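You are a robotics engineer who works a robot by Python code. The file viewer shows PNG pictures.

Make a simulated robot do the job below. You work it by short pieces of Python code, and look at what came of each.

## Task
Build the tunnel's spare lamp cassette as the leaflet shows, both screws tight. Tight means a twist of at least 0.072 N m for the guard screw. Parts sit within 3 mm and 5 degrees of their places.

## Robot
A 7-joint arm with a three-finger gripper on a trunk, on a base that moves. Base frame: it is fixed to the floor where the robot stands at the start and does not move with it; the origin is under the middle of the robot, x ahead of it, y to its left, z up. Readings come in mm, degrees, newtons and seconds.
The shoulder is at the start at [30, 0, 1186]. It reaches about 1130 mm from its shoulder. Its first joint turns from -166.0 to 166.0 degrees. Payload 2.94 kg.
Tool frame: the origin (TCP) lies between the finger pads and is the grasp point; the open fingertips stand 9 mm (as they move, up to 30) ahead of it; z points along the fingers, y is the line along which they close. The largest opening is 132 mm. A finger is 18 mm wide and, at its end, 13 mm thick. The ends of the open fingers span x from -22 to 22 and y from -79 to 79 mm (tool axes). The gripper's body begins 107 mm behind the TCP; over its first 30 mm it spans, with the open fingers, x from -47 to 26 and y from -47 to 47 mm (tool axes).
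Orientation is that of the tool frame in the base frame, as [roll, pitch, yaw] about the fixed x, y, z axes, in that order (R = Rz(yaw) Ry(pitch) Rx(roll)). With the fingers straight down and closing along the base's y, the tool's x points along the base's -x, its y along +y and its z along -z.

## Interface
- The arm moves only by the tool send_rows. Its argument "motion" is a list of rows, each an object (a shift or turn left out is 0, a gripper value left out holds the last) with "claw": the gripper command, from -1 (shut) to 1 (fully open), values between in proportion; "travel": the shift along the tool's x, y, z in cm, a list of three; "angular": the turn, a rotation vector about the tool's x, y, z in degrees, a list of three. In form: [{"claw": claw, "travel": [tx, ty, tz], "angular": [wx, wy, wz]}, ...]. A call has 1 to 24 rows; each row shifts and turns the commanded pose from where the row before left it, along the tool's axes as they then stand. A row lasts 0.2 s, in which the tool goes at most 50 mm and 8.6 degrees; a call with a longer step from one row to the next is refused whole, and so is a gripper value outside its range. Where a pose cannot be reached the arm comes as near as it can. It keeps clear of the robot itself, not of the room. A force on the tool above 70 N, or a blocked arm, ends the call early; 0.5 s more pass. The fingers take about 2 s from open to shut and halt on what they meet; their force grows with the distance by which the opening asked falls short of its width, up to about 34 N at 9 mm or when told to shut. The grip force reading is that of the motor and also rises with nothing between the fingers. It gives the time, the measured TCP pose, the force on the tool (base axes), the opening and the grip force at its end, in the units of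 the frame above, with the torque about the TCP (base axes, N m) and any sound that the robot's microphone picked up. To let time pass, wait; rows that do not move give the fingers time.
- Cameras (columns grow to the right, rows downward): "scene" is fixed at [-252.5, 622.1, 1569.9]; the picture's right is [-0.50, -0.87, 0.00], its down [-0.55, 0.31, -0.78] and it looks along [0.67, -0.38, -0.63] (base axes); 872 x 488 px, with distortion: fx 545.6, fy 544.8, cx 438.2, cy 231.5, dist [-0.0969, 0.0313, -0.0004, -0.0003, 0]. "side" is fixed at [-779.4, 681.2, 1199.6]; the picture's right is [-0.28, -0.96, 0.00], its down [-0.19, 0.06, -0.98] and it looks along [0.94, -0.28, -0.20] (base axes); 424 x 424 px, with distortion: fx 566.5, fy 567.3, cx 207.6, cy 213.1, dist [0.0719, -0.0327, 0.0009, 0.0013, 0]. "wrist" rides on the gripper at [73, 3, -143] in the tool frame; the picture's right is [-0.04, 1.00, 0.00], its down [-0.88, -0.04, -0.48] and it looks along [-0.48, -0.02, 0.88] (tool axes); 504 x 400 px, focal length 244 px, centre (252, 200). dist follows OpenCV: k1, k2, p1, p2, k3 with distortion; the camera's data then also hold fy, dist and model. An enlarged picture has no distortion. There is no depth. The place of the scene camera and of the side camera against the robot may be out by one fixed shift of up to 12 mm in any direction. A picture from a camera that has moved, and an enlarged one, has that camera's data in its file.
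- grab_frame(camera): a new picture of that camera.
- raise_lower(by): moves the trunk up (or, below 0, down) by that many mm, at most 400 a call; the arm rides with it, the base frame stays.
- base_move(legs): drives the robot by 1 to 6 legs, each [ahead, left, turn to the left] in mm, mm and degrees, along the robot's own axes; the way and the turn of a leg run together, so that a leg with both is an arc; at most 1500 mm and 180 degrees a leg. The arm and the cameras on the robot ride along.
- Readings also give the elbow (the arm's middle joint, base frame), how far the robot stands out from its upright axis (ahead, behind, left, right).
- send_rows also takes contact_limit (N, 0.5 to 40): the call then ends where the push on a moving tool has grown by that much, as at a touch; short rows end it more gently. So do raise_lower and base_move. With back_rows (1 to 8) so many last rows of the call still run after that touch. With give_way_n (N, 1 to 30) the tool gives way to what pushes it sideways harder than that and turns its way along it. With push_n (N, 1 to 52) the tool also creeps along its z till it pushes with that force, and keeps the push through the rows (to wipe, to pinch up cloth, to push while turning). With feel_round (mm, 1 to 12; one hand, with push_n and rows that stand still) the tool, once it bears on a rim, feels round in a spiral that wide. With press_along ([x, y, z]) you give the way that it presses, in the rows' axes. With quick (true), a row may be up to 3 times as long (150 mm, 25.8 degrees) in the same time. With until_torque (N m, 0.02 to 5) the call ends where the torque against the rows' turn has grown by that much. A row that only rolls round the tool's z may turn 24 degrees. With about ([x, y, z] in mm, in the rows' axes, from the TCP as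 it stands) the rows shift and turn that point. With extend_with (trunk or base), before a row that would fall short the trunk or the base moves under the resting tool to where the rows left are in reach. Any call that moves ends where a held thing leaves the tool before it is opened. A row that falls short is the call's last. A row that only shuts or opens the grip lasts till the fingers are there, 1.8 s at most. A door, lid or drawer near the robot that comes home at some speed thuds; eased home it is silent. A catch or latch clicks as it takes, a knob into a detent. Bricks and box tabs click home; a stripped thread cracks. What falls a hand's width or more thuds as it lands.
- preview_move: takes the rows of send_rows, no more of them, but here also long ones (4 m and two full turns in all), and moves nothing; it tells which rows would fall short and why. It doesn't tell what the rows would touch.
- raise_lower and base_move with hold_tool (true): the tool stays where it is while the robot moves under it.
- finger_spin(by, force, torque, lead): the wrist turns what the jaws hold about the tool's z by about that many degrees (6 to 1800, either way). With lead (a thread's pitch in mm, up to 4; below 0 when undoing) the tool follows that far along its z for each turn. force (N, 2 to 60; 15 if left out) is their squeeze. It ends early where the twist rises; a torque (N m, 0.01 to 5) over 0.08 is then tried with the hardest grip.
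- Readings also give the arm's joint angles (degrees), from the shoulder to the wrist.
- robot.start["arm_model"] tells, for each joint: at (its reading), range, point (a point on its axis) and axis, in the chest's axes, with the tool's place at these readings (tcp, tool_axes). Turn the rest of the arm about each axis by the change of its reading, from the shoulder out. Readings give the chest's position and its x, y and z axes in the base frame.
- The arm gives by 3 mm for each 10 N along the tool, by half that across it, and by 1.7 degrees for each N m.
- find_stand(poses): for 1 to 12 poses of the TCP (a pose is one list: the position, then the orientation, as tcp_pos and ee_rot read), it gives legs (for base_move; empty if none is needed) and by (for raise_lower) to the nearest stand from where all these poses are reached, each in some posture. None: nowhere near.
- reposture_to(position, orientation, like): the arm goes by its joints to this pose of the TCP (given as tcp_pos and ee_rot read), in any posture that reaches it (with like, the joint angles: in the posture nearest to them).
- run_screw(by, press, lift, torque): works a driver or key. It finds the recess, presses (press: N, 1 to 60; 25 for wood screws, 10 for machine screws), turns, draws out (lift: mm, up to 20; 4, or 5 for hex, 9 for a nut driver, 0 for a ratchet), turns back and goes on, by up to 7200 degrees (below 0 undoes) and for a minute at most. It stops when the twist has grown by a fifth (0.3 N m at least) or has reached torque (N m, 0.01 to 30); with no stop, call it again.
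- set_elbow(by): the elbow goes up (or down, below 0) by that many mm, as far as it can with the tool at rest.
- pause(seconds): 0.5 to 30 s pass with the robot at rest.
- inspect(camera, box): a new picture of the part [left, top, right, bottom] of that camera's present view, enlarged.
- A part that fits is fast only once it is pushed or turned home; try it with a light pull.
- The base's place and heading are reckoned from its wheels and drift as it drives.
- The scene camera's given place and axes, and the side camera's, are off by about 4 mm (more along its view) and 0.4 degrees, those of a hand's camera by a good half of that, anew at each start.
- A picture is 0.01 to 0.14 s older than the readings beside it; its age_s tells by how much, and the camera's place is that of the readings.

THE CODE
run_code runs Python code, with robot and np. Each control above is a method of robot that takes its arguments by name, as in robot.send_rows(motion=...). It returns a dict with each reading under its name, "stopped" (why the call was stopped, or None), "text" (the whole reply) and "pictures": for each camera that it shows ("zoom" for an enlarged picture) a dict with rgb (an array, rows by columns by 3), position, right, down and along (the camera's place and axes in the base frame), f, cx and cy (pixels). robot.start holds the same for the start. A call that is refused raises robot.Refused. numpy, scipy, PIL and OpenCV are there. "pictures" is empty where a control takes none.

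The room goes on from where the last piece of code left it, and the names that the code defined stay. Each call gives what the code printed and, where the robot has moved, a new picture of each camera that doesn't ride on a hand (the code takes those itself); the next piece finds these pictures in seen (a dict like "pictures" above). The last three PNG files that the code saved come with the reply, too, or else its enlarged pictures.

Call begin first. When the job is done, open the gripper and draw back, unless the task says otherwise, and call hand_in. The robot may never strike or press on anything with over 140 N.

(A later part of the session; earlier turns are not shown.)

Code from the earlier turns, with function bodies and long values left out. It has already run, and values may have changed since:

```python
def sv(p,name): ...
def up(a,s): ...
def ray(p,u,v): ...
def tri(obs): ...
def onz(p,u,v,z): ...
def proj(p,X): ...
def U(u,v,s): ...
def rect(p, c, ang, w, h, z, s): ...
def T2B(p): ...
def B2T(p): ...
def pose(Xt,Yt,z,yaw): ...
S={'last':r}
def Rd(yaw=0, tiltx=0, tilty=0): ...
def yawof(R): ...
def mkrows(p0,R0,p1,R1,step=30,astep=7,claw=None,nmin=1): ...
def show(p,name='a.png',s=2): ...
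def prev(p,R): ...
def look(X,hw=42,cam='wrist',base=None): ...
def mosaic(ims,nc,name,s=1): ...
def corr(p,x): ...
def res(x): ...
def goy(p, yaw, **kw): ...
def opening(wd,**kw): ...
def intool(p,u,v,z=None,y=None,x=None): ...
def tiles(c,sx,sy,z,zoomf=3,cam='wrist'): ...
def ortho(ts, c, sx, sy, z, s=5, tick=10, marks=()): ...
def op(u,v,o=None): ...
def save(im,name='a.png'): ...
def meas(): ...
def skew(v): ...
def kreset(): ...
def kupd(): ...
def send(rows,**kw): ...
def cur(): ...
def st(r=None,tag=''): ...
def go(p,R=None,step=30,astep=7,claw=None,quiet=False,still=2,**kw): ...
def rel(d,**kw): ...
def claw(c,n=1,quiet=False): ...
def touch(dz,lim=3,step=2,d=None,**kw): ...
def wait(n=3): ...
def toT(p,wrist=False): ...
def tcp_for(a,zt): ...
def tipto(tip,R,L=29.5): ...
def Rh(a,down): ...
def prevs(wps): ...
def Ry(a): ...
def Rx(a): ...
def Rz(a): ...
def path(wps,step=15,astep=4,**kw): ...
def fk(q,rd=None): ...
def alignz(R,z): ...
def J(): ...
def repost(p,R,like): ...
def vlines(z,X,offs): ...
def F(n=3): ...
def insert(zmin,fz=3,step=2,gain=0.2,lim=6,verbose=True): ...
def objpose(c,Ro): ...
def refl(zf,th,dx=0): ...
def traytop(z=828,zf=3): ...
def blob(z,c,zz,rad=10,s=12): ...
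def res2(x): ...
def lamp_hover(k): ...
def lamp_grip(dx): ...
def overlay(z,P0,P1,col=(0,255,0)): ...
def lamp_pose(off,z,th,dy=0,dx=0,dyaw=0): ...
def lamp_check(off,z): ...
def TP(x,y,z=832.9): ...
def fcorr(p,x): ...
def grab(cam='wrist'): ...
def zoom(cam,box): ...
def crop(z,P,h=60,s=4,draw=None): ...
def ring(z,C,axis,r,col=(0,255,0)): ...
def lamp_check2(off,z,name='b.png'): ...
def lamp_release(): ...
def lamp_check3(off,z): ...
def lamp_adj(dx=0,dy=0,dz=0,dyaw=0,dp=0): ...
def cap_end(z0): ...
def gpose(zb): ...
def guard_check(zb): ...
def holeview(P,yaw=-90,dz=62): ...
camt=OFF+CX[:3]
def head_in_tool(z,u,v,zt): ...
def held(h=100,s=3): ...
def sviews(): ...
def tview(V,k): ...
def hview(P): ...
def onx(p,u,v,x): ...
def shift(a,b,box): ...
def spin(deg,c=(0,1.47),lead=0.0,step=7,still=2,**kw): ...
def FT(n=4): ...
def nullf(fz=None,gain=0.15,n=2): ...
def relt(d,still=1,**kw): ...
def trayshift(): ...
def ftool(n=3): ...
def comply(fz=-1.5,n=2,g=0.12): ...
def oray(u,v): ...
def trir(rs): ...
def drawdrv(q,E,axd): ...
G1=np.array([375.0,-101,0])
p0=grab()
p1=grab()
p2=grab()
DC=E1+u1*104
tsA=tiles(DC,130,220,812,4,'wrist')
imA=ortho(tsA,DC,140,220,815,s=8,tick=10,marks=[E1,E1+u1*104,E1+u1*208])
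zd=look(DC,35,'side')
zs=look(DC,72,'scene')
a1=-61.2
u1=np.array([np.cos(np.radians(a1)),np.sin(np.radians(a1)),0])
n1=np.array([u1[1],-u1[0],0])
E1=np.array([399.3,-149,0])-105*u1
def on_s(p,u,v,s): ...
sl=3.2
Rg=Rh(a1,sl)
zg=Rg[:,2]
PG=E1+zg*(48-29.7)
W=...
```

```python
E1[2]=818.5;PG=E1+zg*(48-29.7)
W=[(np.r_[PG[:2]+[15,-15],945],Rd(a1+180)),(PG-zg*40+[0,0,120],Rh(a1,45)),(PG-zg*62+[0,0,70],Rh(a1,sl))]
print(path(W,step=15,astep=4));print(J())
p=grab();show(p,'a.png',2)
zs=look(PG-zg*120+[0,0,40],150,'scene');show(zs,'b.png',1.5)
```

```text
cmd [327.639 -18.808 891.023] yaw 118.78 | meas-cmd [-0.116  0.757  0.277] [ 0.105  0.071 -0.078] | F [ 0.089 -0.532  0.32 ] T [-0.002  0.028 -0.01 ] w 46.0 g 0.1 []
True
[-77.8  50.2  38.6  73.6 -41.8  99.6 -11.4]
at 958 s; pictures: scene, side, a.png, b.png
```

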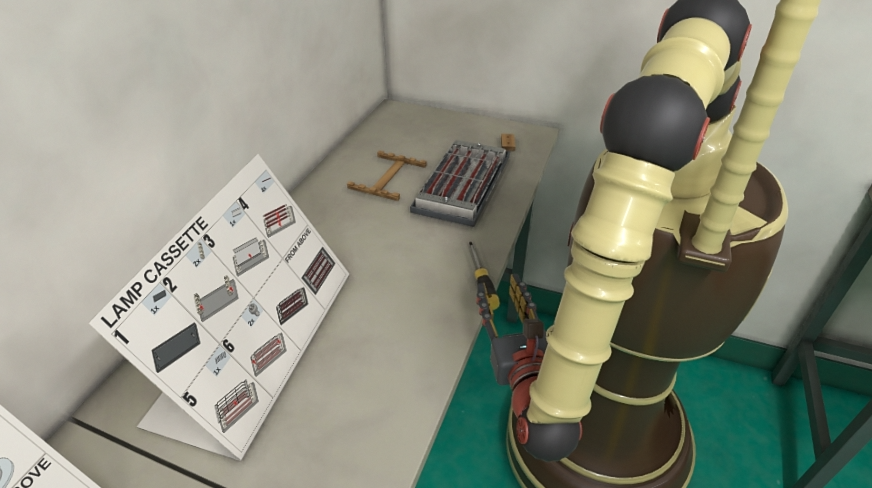

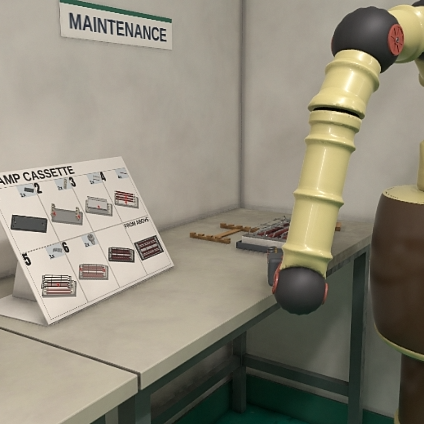

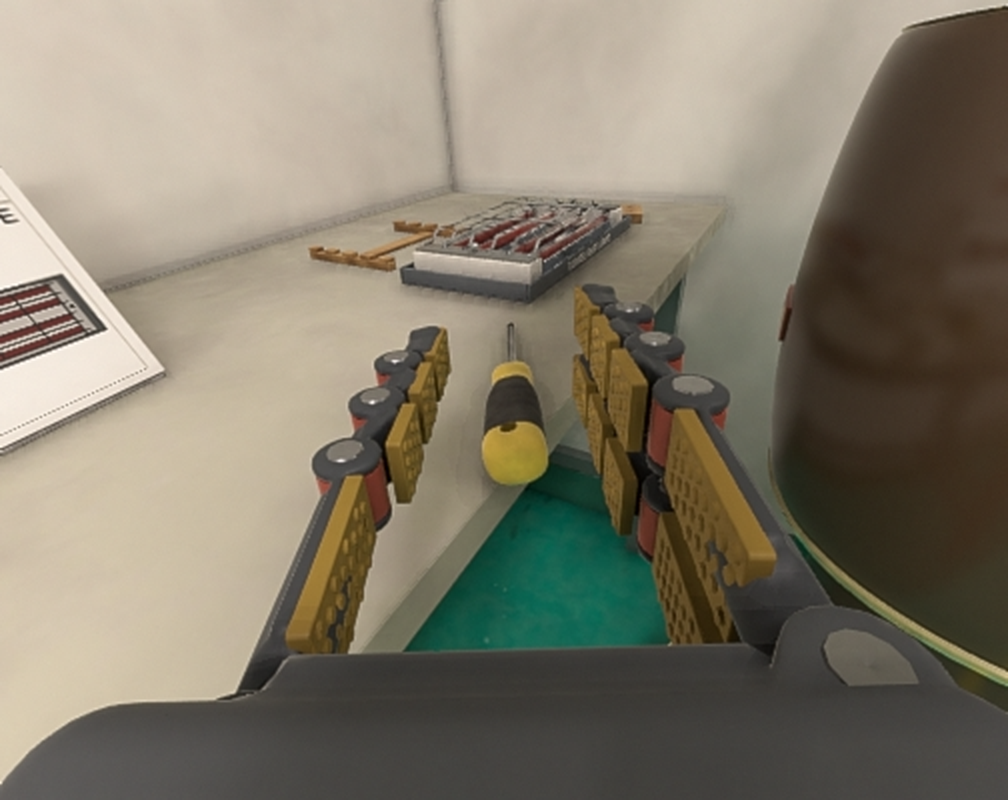

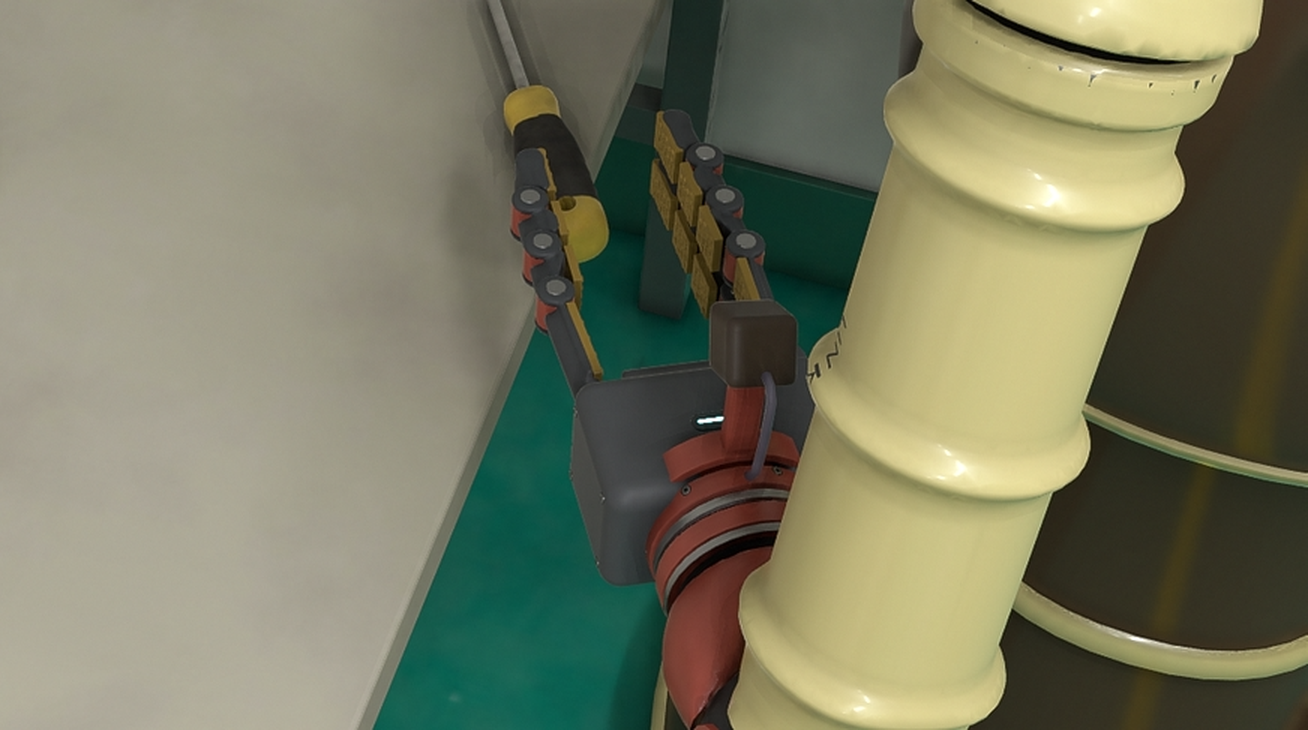

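```python
go(PG-zg*62+[0,0,0.5],Rg,step=5,contact_limit=4);print(J())
def drvview(name='a.png',E=None):
    p,R=cur()
    z=zoom('wrist',[252-63,200-105,252+63,200-5]);z2=zoom('wrist',[252-63,200-50,252+63,200+50])
    return z,z2
zA1,zA2=drvview()
ims=[]
for z in(zA1,zA2):
    q=dict(z);q['rgb']=z['rgb'].copy()
    for s,r in((208,1),(194,3),(96,13.3),(12,16)): ring(q,E1+zg*s,zg,r)
    ims.append(up(q['rgb'],2)[:,250:750])
mosaic(ims,2,'a.png')
```

```text
cmd [327.69  -19.058 821.242] yaw 118.82 | meas-cmd [-0.007 -0.824 -0.642] [-0.279 -0.007  0.088] | F [ 0.06  -0.037  0.16 ] T [0.006 0.008 0.01 ] w 46.0 g 0.1 []
[-77.8  60.2  37.7  66.4 -41.7  98.6 -10.2]
at 962 s; pictures: scene, side, a.png
```

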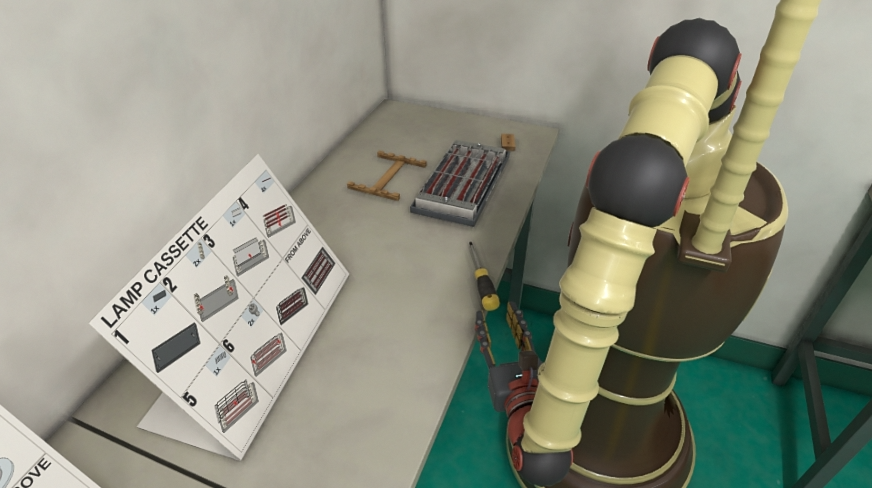

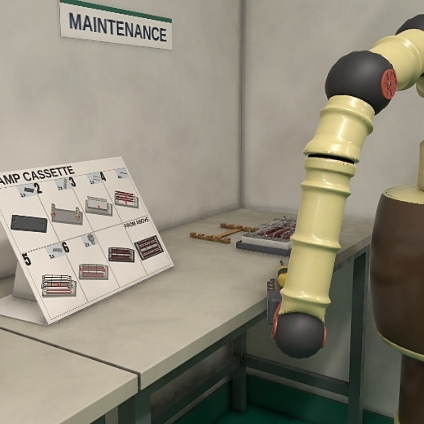

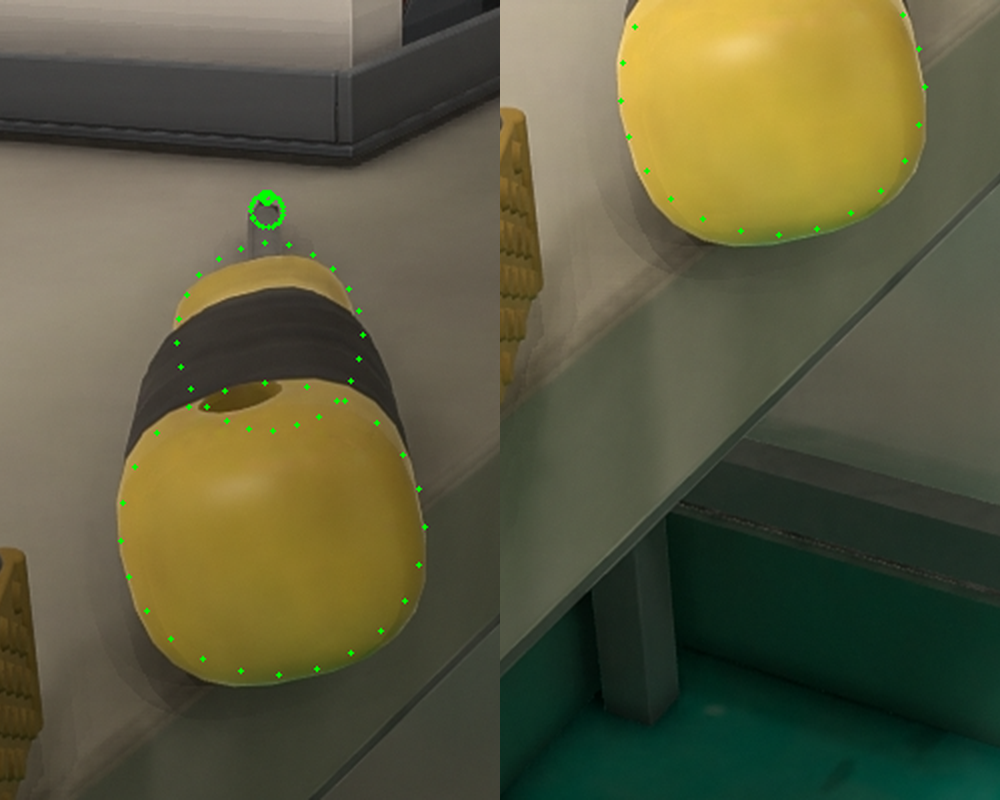

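```python
opening(43,n=2,quiet=True)
send([{'angular':[0,0,-4.0],'travel':[-0.08,0,0]},{}])
r=send([{'travel':[0,0,0.31]}]*20+[{},{}],contact_limit=2.5);st()
zB1,zB2=drvview()
p=grab();zs=look(PG,72,'scene')
mosaic([up(p['rgb'],2),up(zs['rgb'][:,200:680],1.64)],2,'a.png')
print(cur()[1].T@(PG-cur()[0]))
```

```text
cmd [357.288 -73.562 816.817] yaw 119.10 | meas-cmd [-0.452  0.368 -0.517] [-0.194  0.005  0.219] | F [-0.062 -0.261  0.07 ] T [0.003 0.05  0.   ] w 43.4 g 0.1 []
[ 0.673 -0.427 -0.416]
at 968 s; pictures: scene, side
```

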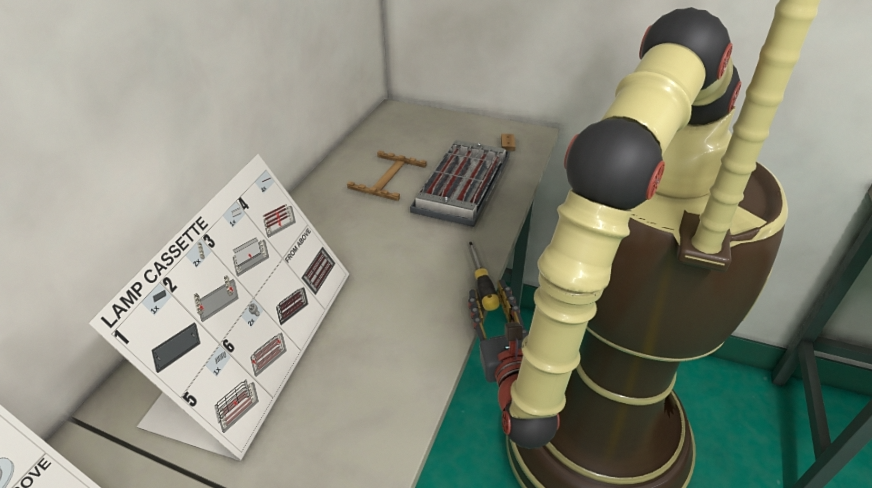

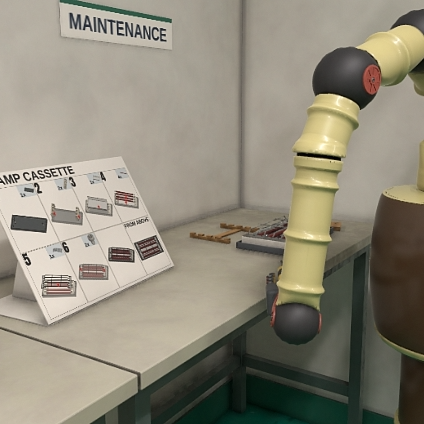

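```python
def drawtool(z,items,col=(0,255,0)):
    q=dict(z);q['rgb']=z['rgb'].copy()
    for c,r in items: ring(q,z['tcp']+z['R']@np.array(c,float),z['R'][:,2],r,col)
    return q
zw=zoom('wrist',[252-100,200-100,252+100,200+60])
items=[((0,0,189.5),1),((0,0,175.5),3),((0,0,77.5),13.3),((0,0,-6.5),16)]
show(drawtool(zw,items),'a.png',2);show(zs,'b.png',2)
```

```text
at 968 s; pictures: a.png, b.png
```

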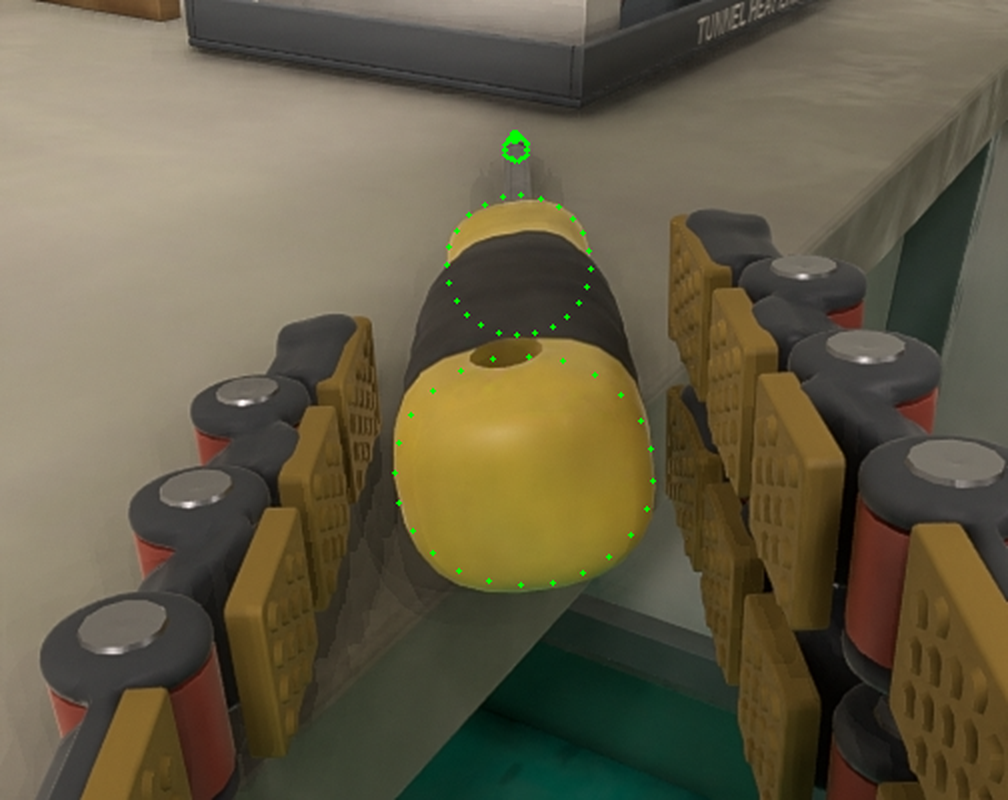

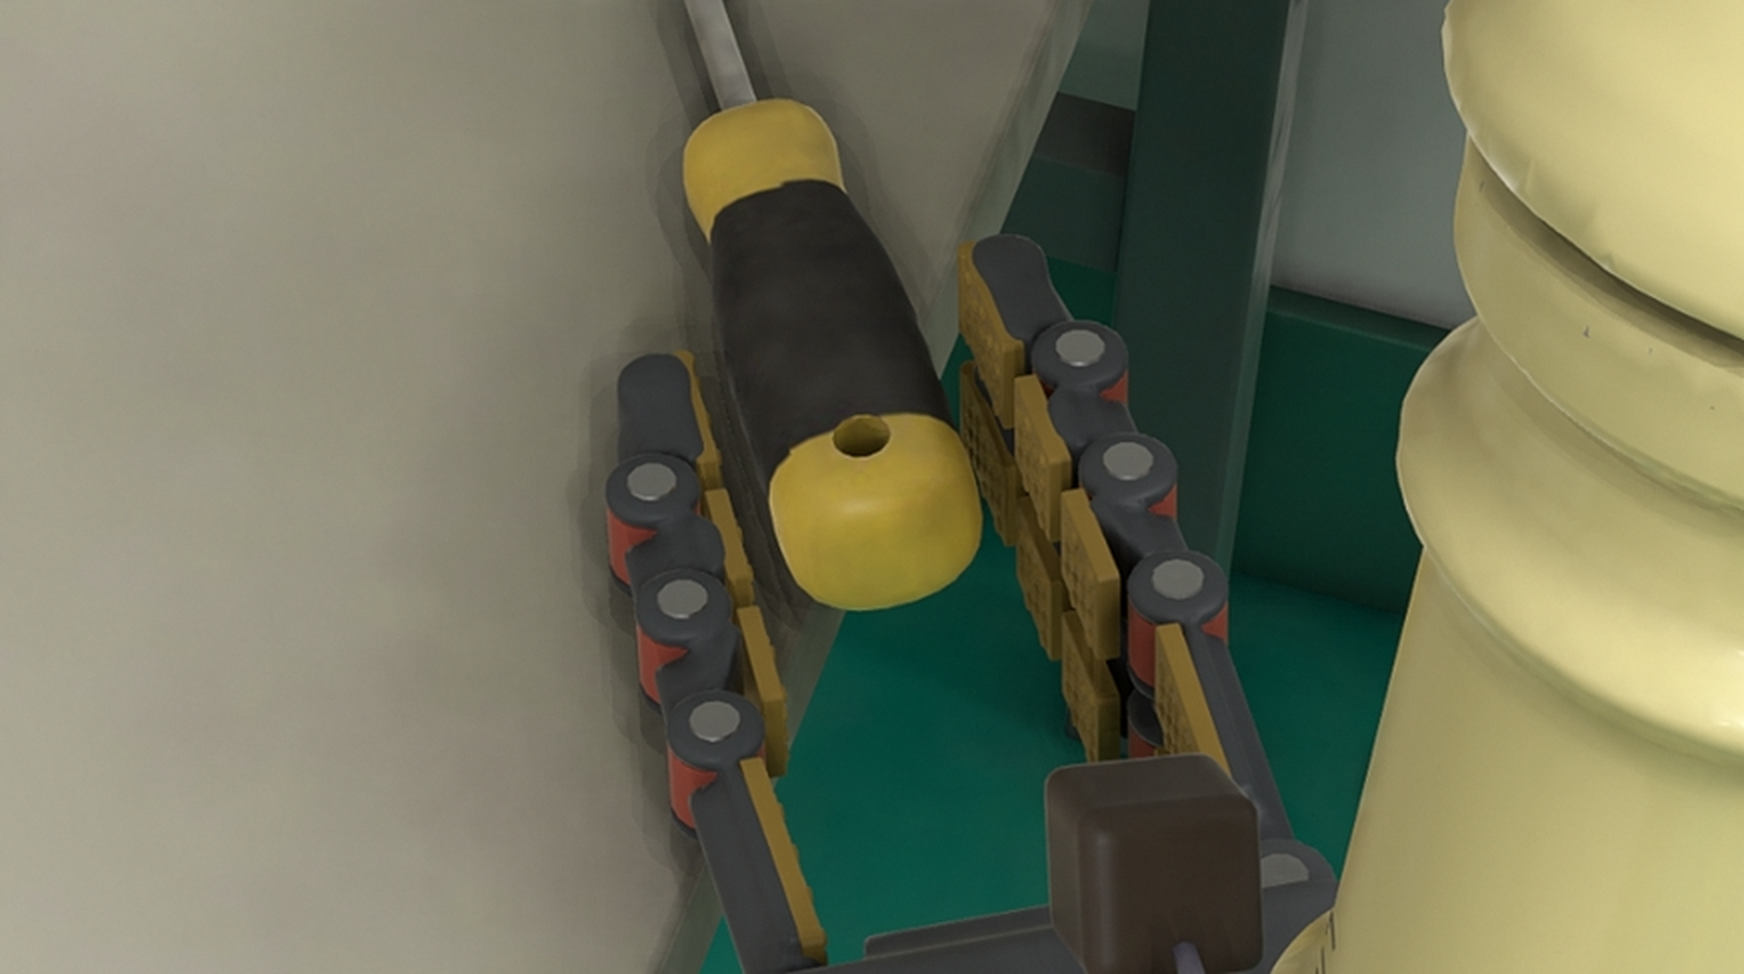

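```python
send([{'travel':[0,0,0.15]}]*2+[{}],contact_limit=2.5)
opening(27,n=4)
print(ftool())
rel([0,0,12],step=2)
claw(-1,n=4)
PGRIP=cur()
items=[((0,0,186.5),1),((0,0,172.5),3),((0,0,74.5),13.3),((0,0,-9.5),16)]
zw=zoom('wrist',[252-100,200-100,252+100,200+60])
zs=look(PG,72,'scene')
show(drawtool(zw,items),'a.png',2);show(zs,'b.png',2)
```

```text
cmd [358.863 -76.076 816.957] yaw 119.12 | meas-cmd [0.32  0.391 0.443] [-0.005 -0.37  -0.018] | F [ 0.107 -0.09   0.07 ] T [ 0.053  0.047 -0.02 ] w 32.7 g 20.5 []
[-0.185  0.115  0.262]
 cmd [359.037 -75.884 828.89 ] yaw 119.15 | meas-cmd [-0.338  0.866 -0.89 ] [-0.014 -0.303  0.153] | F [-0.227 -0.006 -0.26 ] T [0.016 0.065 0.01 ] w 32.7 g 19.2 []
 cmd [359.026 -75.813 828.799] yaw 119.16 | meas-cmd [-0.085  0.461 -0.599] [ 0.01  -0.097  0.048] | F [ 0.002 -0.262 -1.   ] T [0.077 0.014 0.01 ] w 32.7 g 33.0 []
at 974 s; pictures: scene, side, a.png, b.png
```

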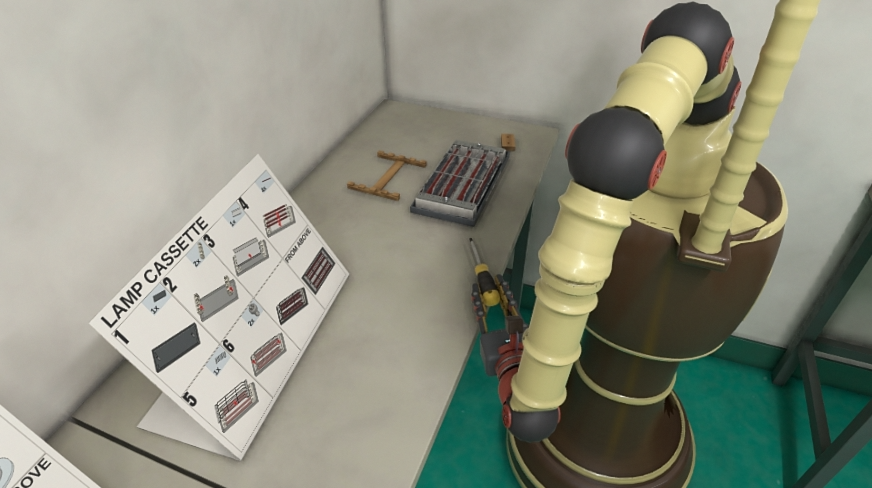

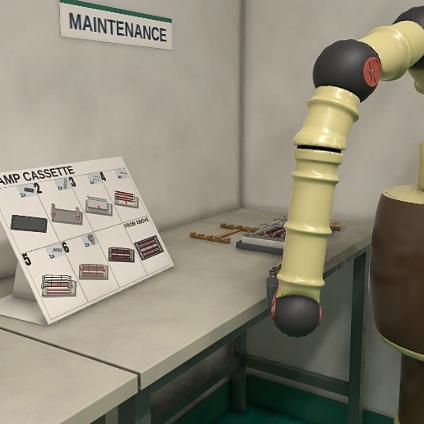

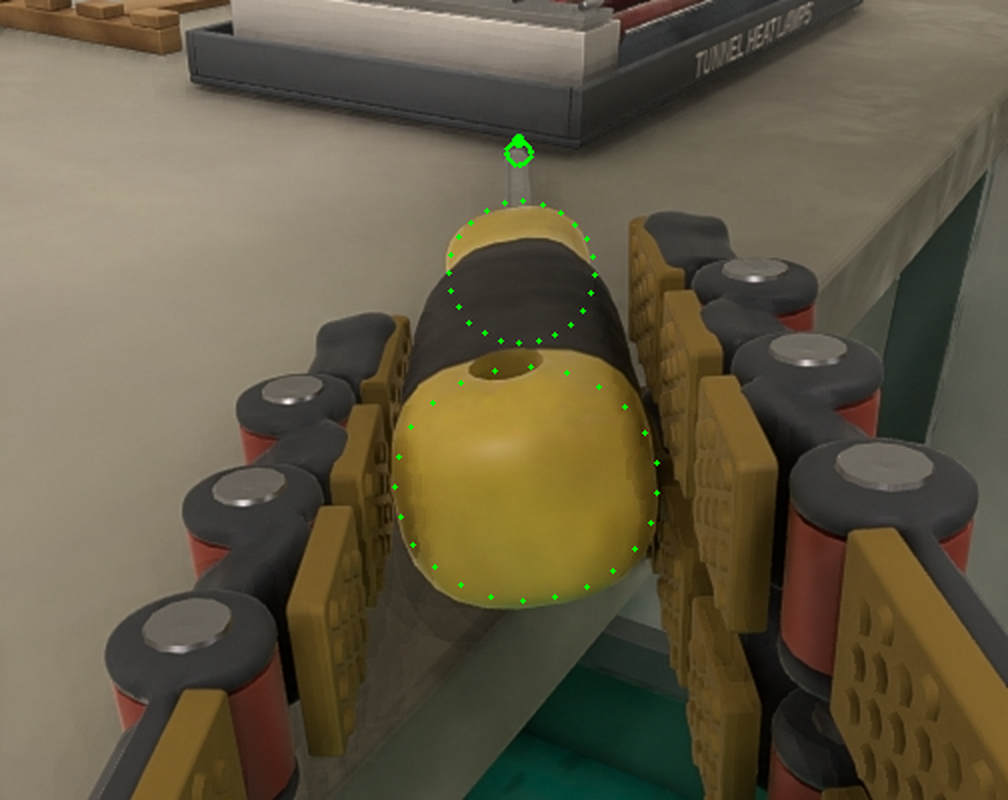

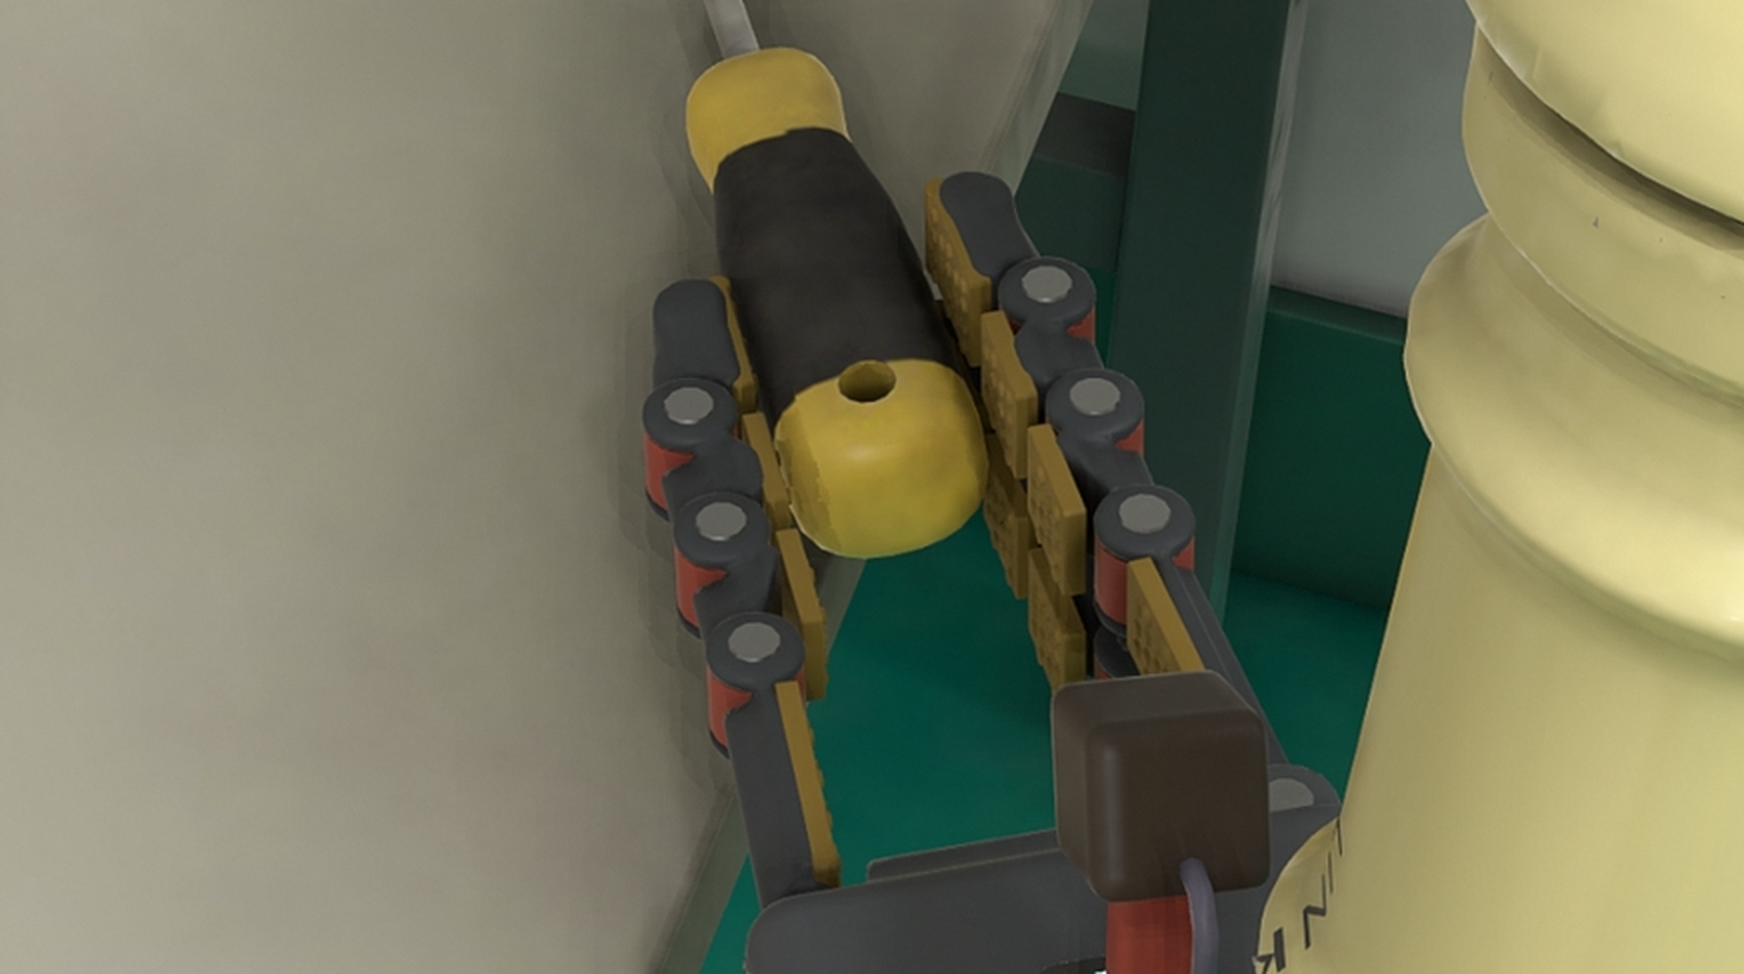

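```python
LT=186.5
p,R=cur()
W=[(p+[0,0,90],Rh(a1,sl)),(tipto([465,-215,890],Rh(a1,30),LT),Rh(a1,30)),(tipto([470,-190,880],Rh(a1,60),LT),Rh(a1,60)),(tipto([490,-170,880],Rh(a1,90),LT),Rh(a1,90))]
prevs(W)
print(path(W,step=15,astep=3));print(J())
def tviews(L=None,h=40,s=7):
    p,R=cur();P=p+R@np.array([0,0,(L or LT)-5])
    zd=look(P,35,'side');zs=look(P,72,'scene');zw=look(P)
    return dict(p=p,R=R,side=crop(zd,P,h,s),scene=crop(zs,P,h,s),wrist=crop(zw,P,h,s))
T1=tviews()
go(cur()[0],Rd(28),astep=6);T2=tviews()
mosaic([T1['side'],T1['scene'],T1['wrist'],T2['side'],T2['scene'],T2['wrist']],3,'a.png')
```

```text
every row is in reach
 cmd [ 489.833 -170.498 1066.829] yaw 118.74 | meas-cmd [ 0.522 -0.112  1.071] [-0.175  0.009 -0.045] | F [ 0.188  0.208 -0.94 ] T [ 0.01   0.043 -0.01 ] w 32.7 g 32.7 []
True
[-22.2  -3.8  28.5 109.4  -0.3  45.8 -96.7]
 cmd [ 489.974 -170.353 1067.24 ] yaw 28.04 | meas-cmd [0.268 0.23  0.86 ] [-0.145  0.114  0.164] | F [ 0.135  0.083 -0.67 ] T [-0.002  0.028 -0.01 ] w 32.7 g 33.1 []
at 989 s; pictures: scene, side, a.png
```

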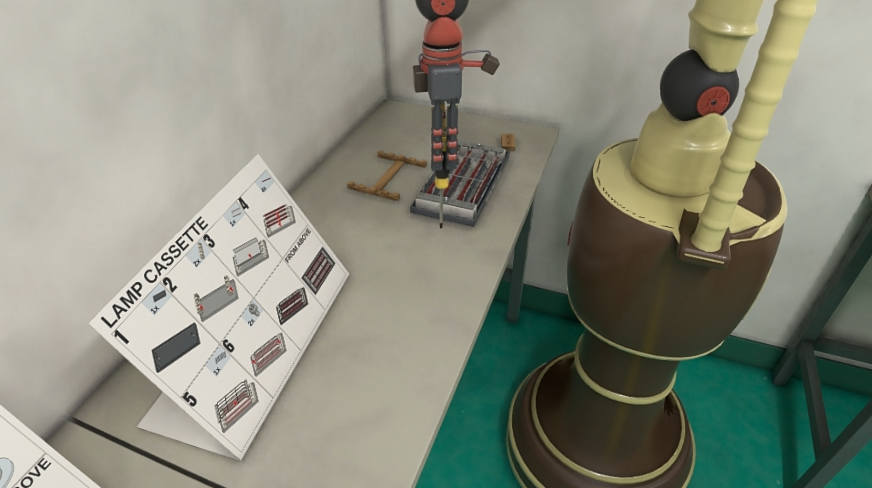

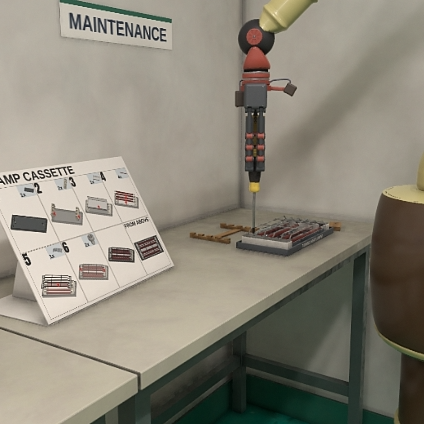

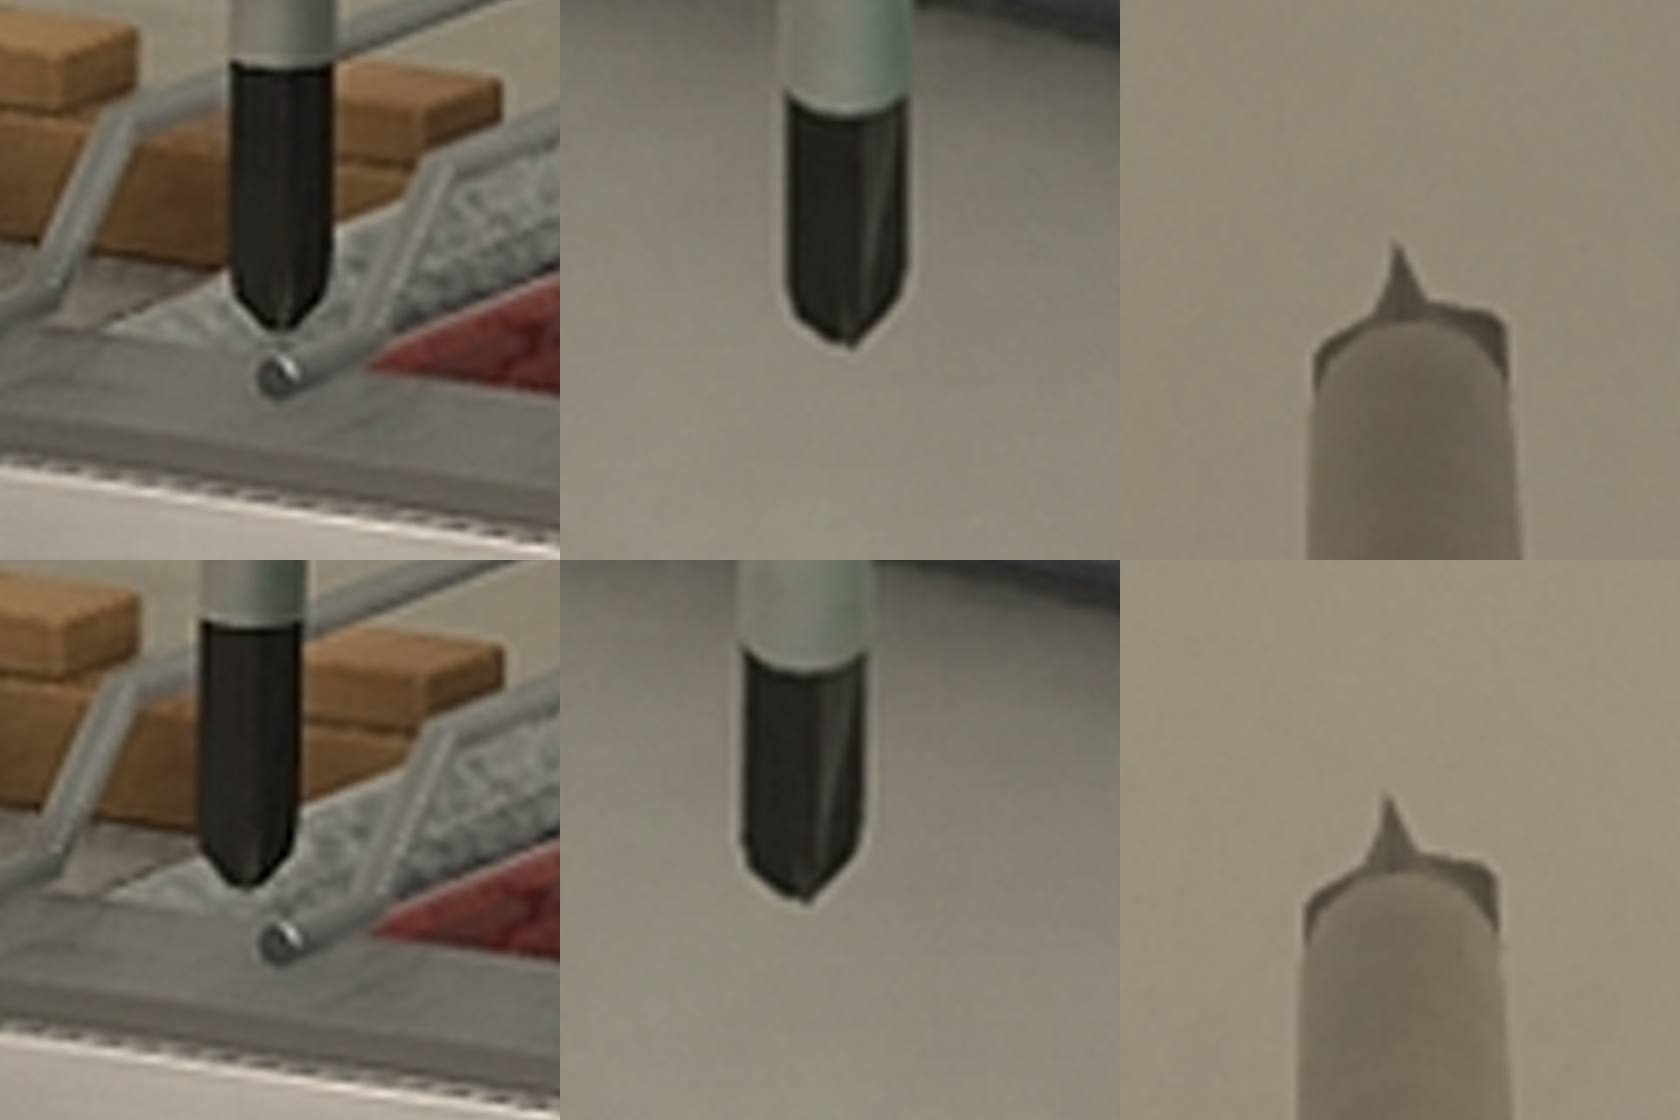

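```python
tip,e=tri([(tview(T1,'side'),280,330),(tview(T2,'side'),247,328),(tview(T1,'scene'),286,343),(tview(T2,'scene'),242,338)]);print(tip,e)
print(intool(T1['wrist'],290,420,z=170.5),intool(T2['wrist'],281,412,z=170.5))
LT=184.6;TIP=np.array([-1.0,0.2,LT])
HN=np.array([534.5,-323.6,844.4]);HF=np.array([533.2,-583.8,844.4])
R=Rd(27)
go(HN+[0,0,35]-R@TIP,R,step=20,quiet=True)
go(HN+[0,0,6]-R@TIP,R,step=6,contact_limit=3);print(J())
def sv(P,h=45,s=6):
    zd=look(P,35,'side');zs=look(P,72,'scene');zw=look(P)
    return dict(p=cur()[0],R=cur()[1],side=crop(zd,P,h,s),scene=crop(zs,P,h,s),wrist=crop(zw,P,h,s))
def shw(*Vs,name='a.png'): mosaic([V[k] for V in Vs for k in('side','scene','wrist')],3,name)
A1=sv(HN);shw(A1)
```

```text
[ -1.77    0.147 184.24 ] [0.24, 0.12, 0.26, 0.38]
[ -2.27   -0.188 170.5  ] [ -1.758   0.227 170.5  ]
 cmd [ 534.057 -324.409 1035.102] yaw 27.05 | meas-cmd [ 0.754 -0.598  0.298] [ 0.204 -0.177  0.155] | F [ 0.141  0.09  -1.07 ] T [0.028 0.002 0.04 ] w 32.7 g 32.4 []
[ -1.6  -0.7  30.6 107.9   0.4  41.9 -26.2]
at 993 s; pictures: scene, side, a.png
```

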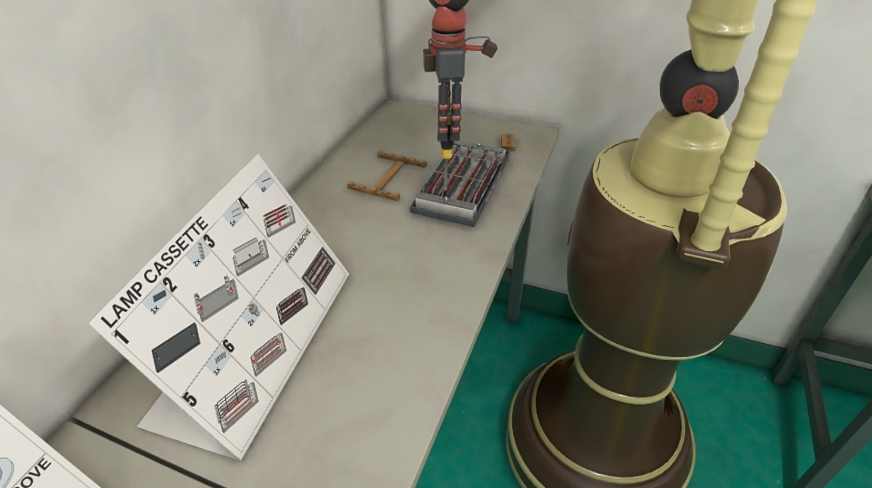

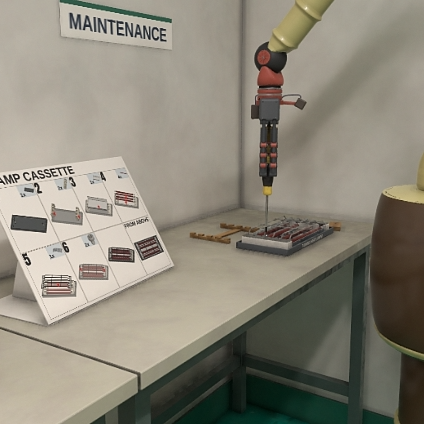

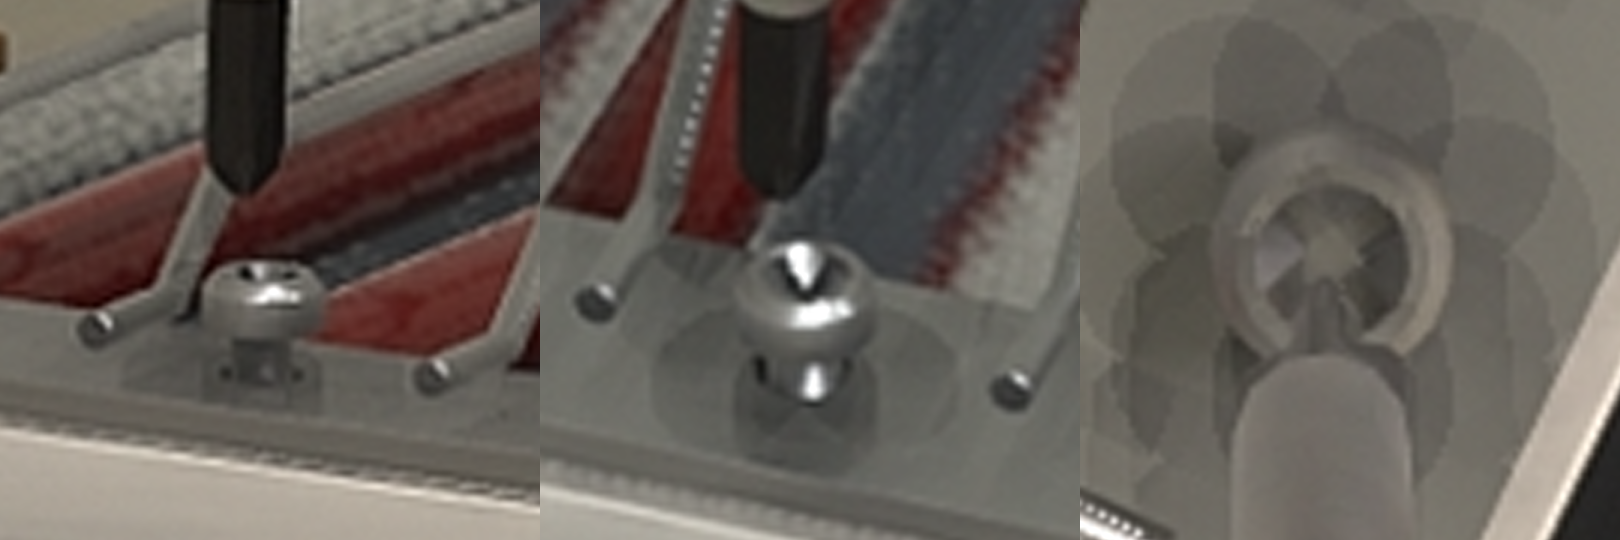

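```python
relt([1.4,0.3,1.0],still=3)
TIP=np.array([-2.0,0.1,184.4])
A2=sv(HN)
pre=cur()
r=robot.run_screw(by=720,press=10,lift=4,torque=0.13);S['last']=r;kreset();print(r['text']);st()
A3=sv(HN);shw(A2,A3)
```

```text
t: 1048.9
tcp_pos: [617.3, 95.3, 1026.5]
ee_rot: [-179.8, -0.3, 123.0]
force: [-0.3, 0.5, 0.2]
wrist_torque: [0.18, 0.05, -0.01]
gripper_width: 32.7
grasp_force: 32.1
joint angles: [-1.7, -1.0, 32.4, 107.1, 0.5, 41.4, 98.0]
elbow: [384.9, -110.7, 1581.1]
trunk travel left (down, up): [-250.0, 290.0]
robot x, y, heading: [248.3, -228.0, 39.7]
stands out: [540.0, 285.0, 275.0, 270.0]
chest position: [255.8, -225.6, 1185.6]
chest axes: [[0.7693, 0.6388, -0.0038], [-0.6388, 0.7694, -0.001], [0.0023, 0.0032, 1.0]]
turned: 718.0
 cmd [ 534.137 -323.789 1026.5  ] yaw -97.00 | meas-cmd [0. 0. 0.] [0. 0. 0.] | F [0.092 0.576 0.2  ] T [ 0.17  -0.077 -0.01 ] w 32.7 g 32.1 ['turned: 718.0']
at 1049 s; pictures: scene, side, a.png
```

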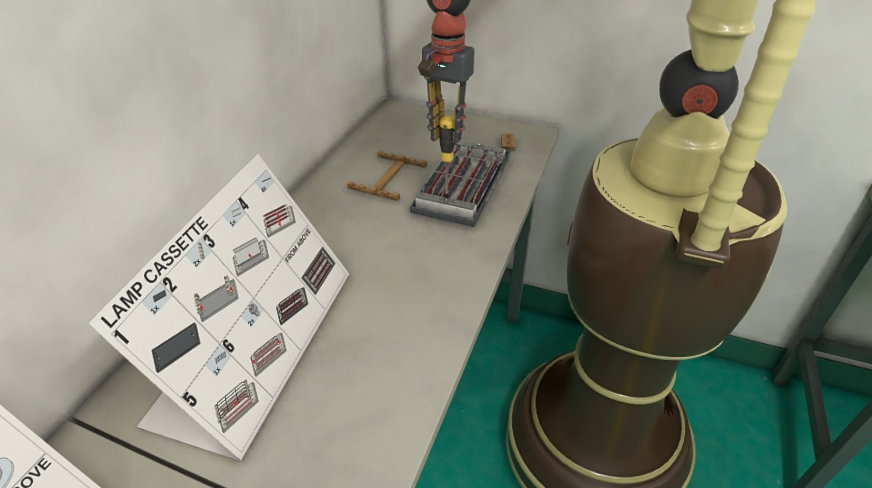

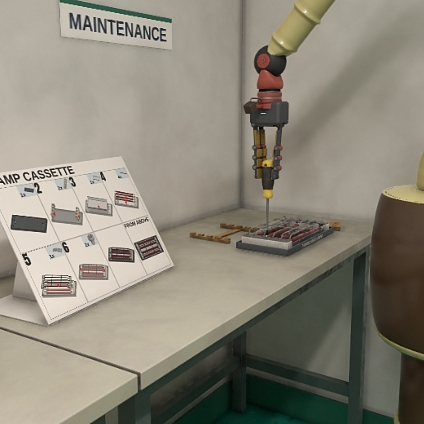

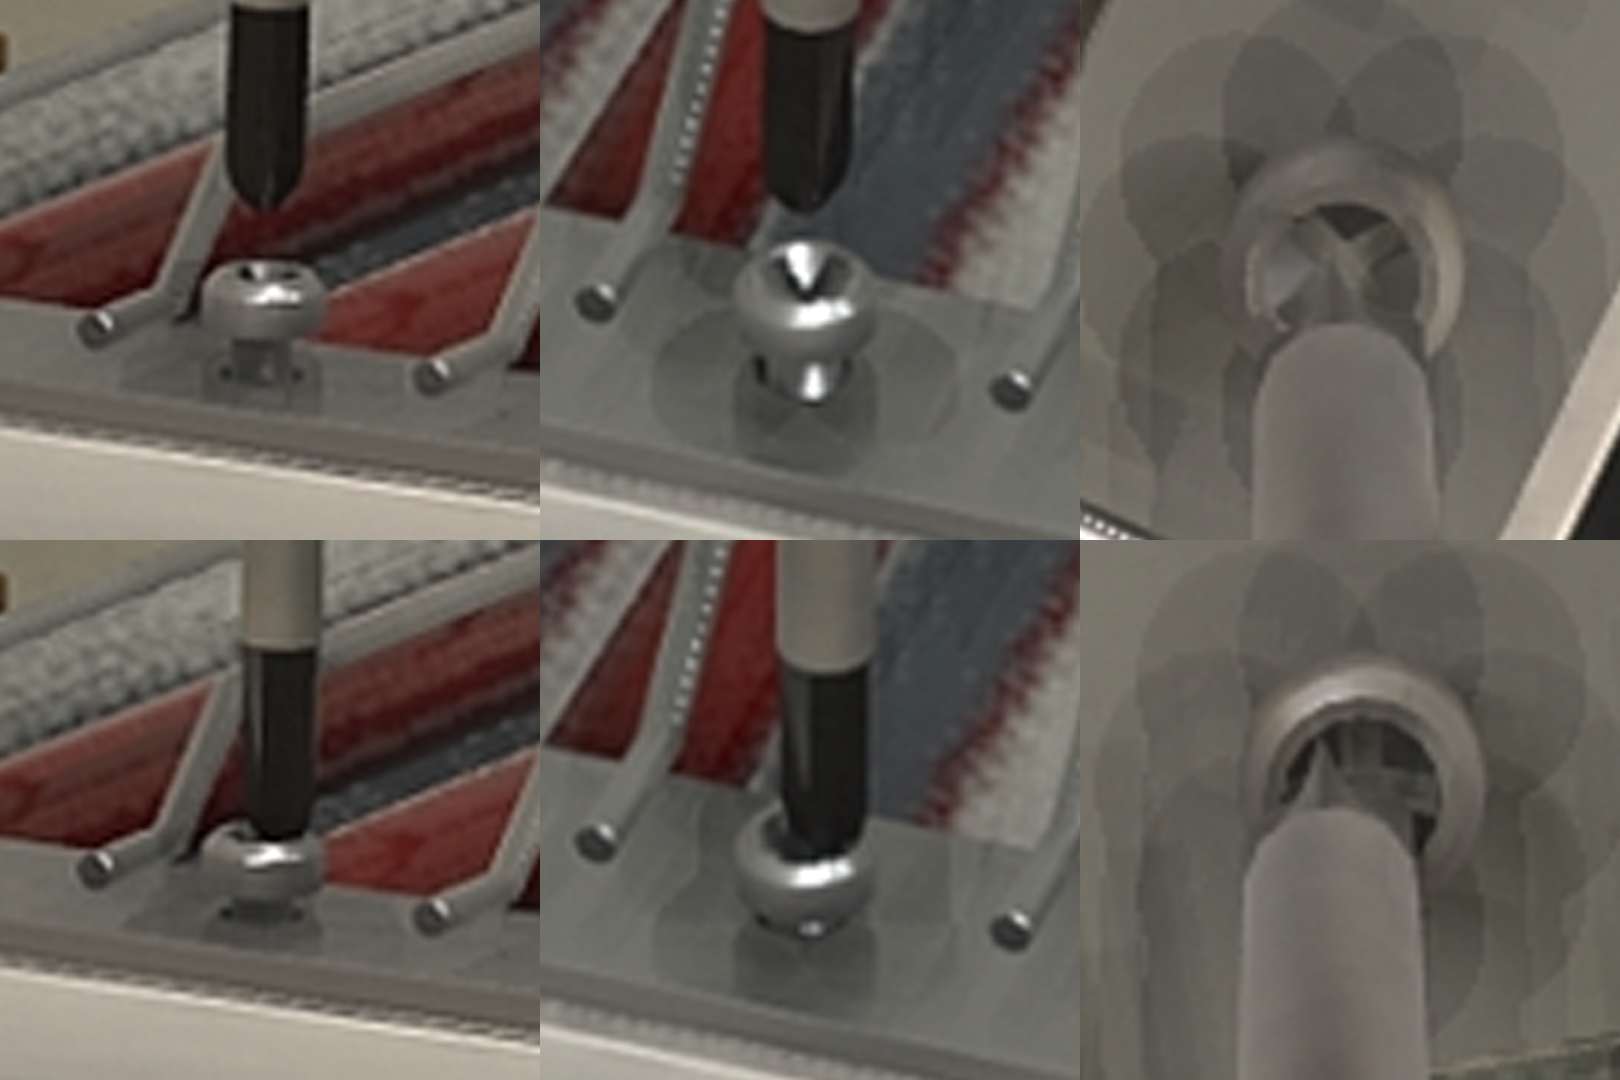

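```python
rel([0,0,8],step=3,quiet=True)
go(pre[0]+[0,0,0],pre[1],astep=8,quiet=True)
go(pre[0]+[0,0,-1.6],pre[1],step=2)
HN[2]-=1.6
A2=sv(HN);shw(A2)
```

```text
cmd [ 532.239 -325.1   1031.661] yaw 26.99 | meas-cmd [-1.066 -0.51  -1.061] [-0.077 -0.212 -0.193] | F [ 0.131  0.047 -0.7  ] T [0.   0.   0.04] w 32.7 g 32.0 []
at 1055 s; pictures: scene, side, a.png
```

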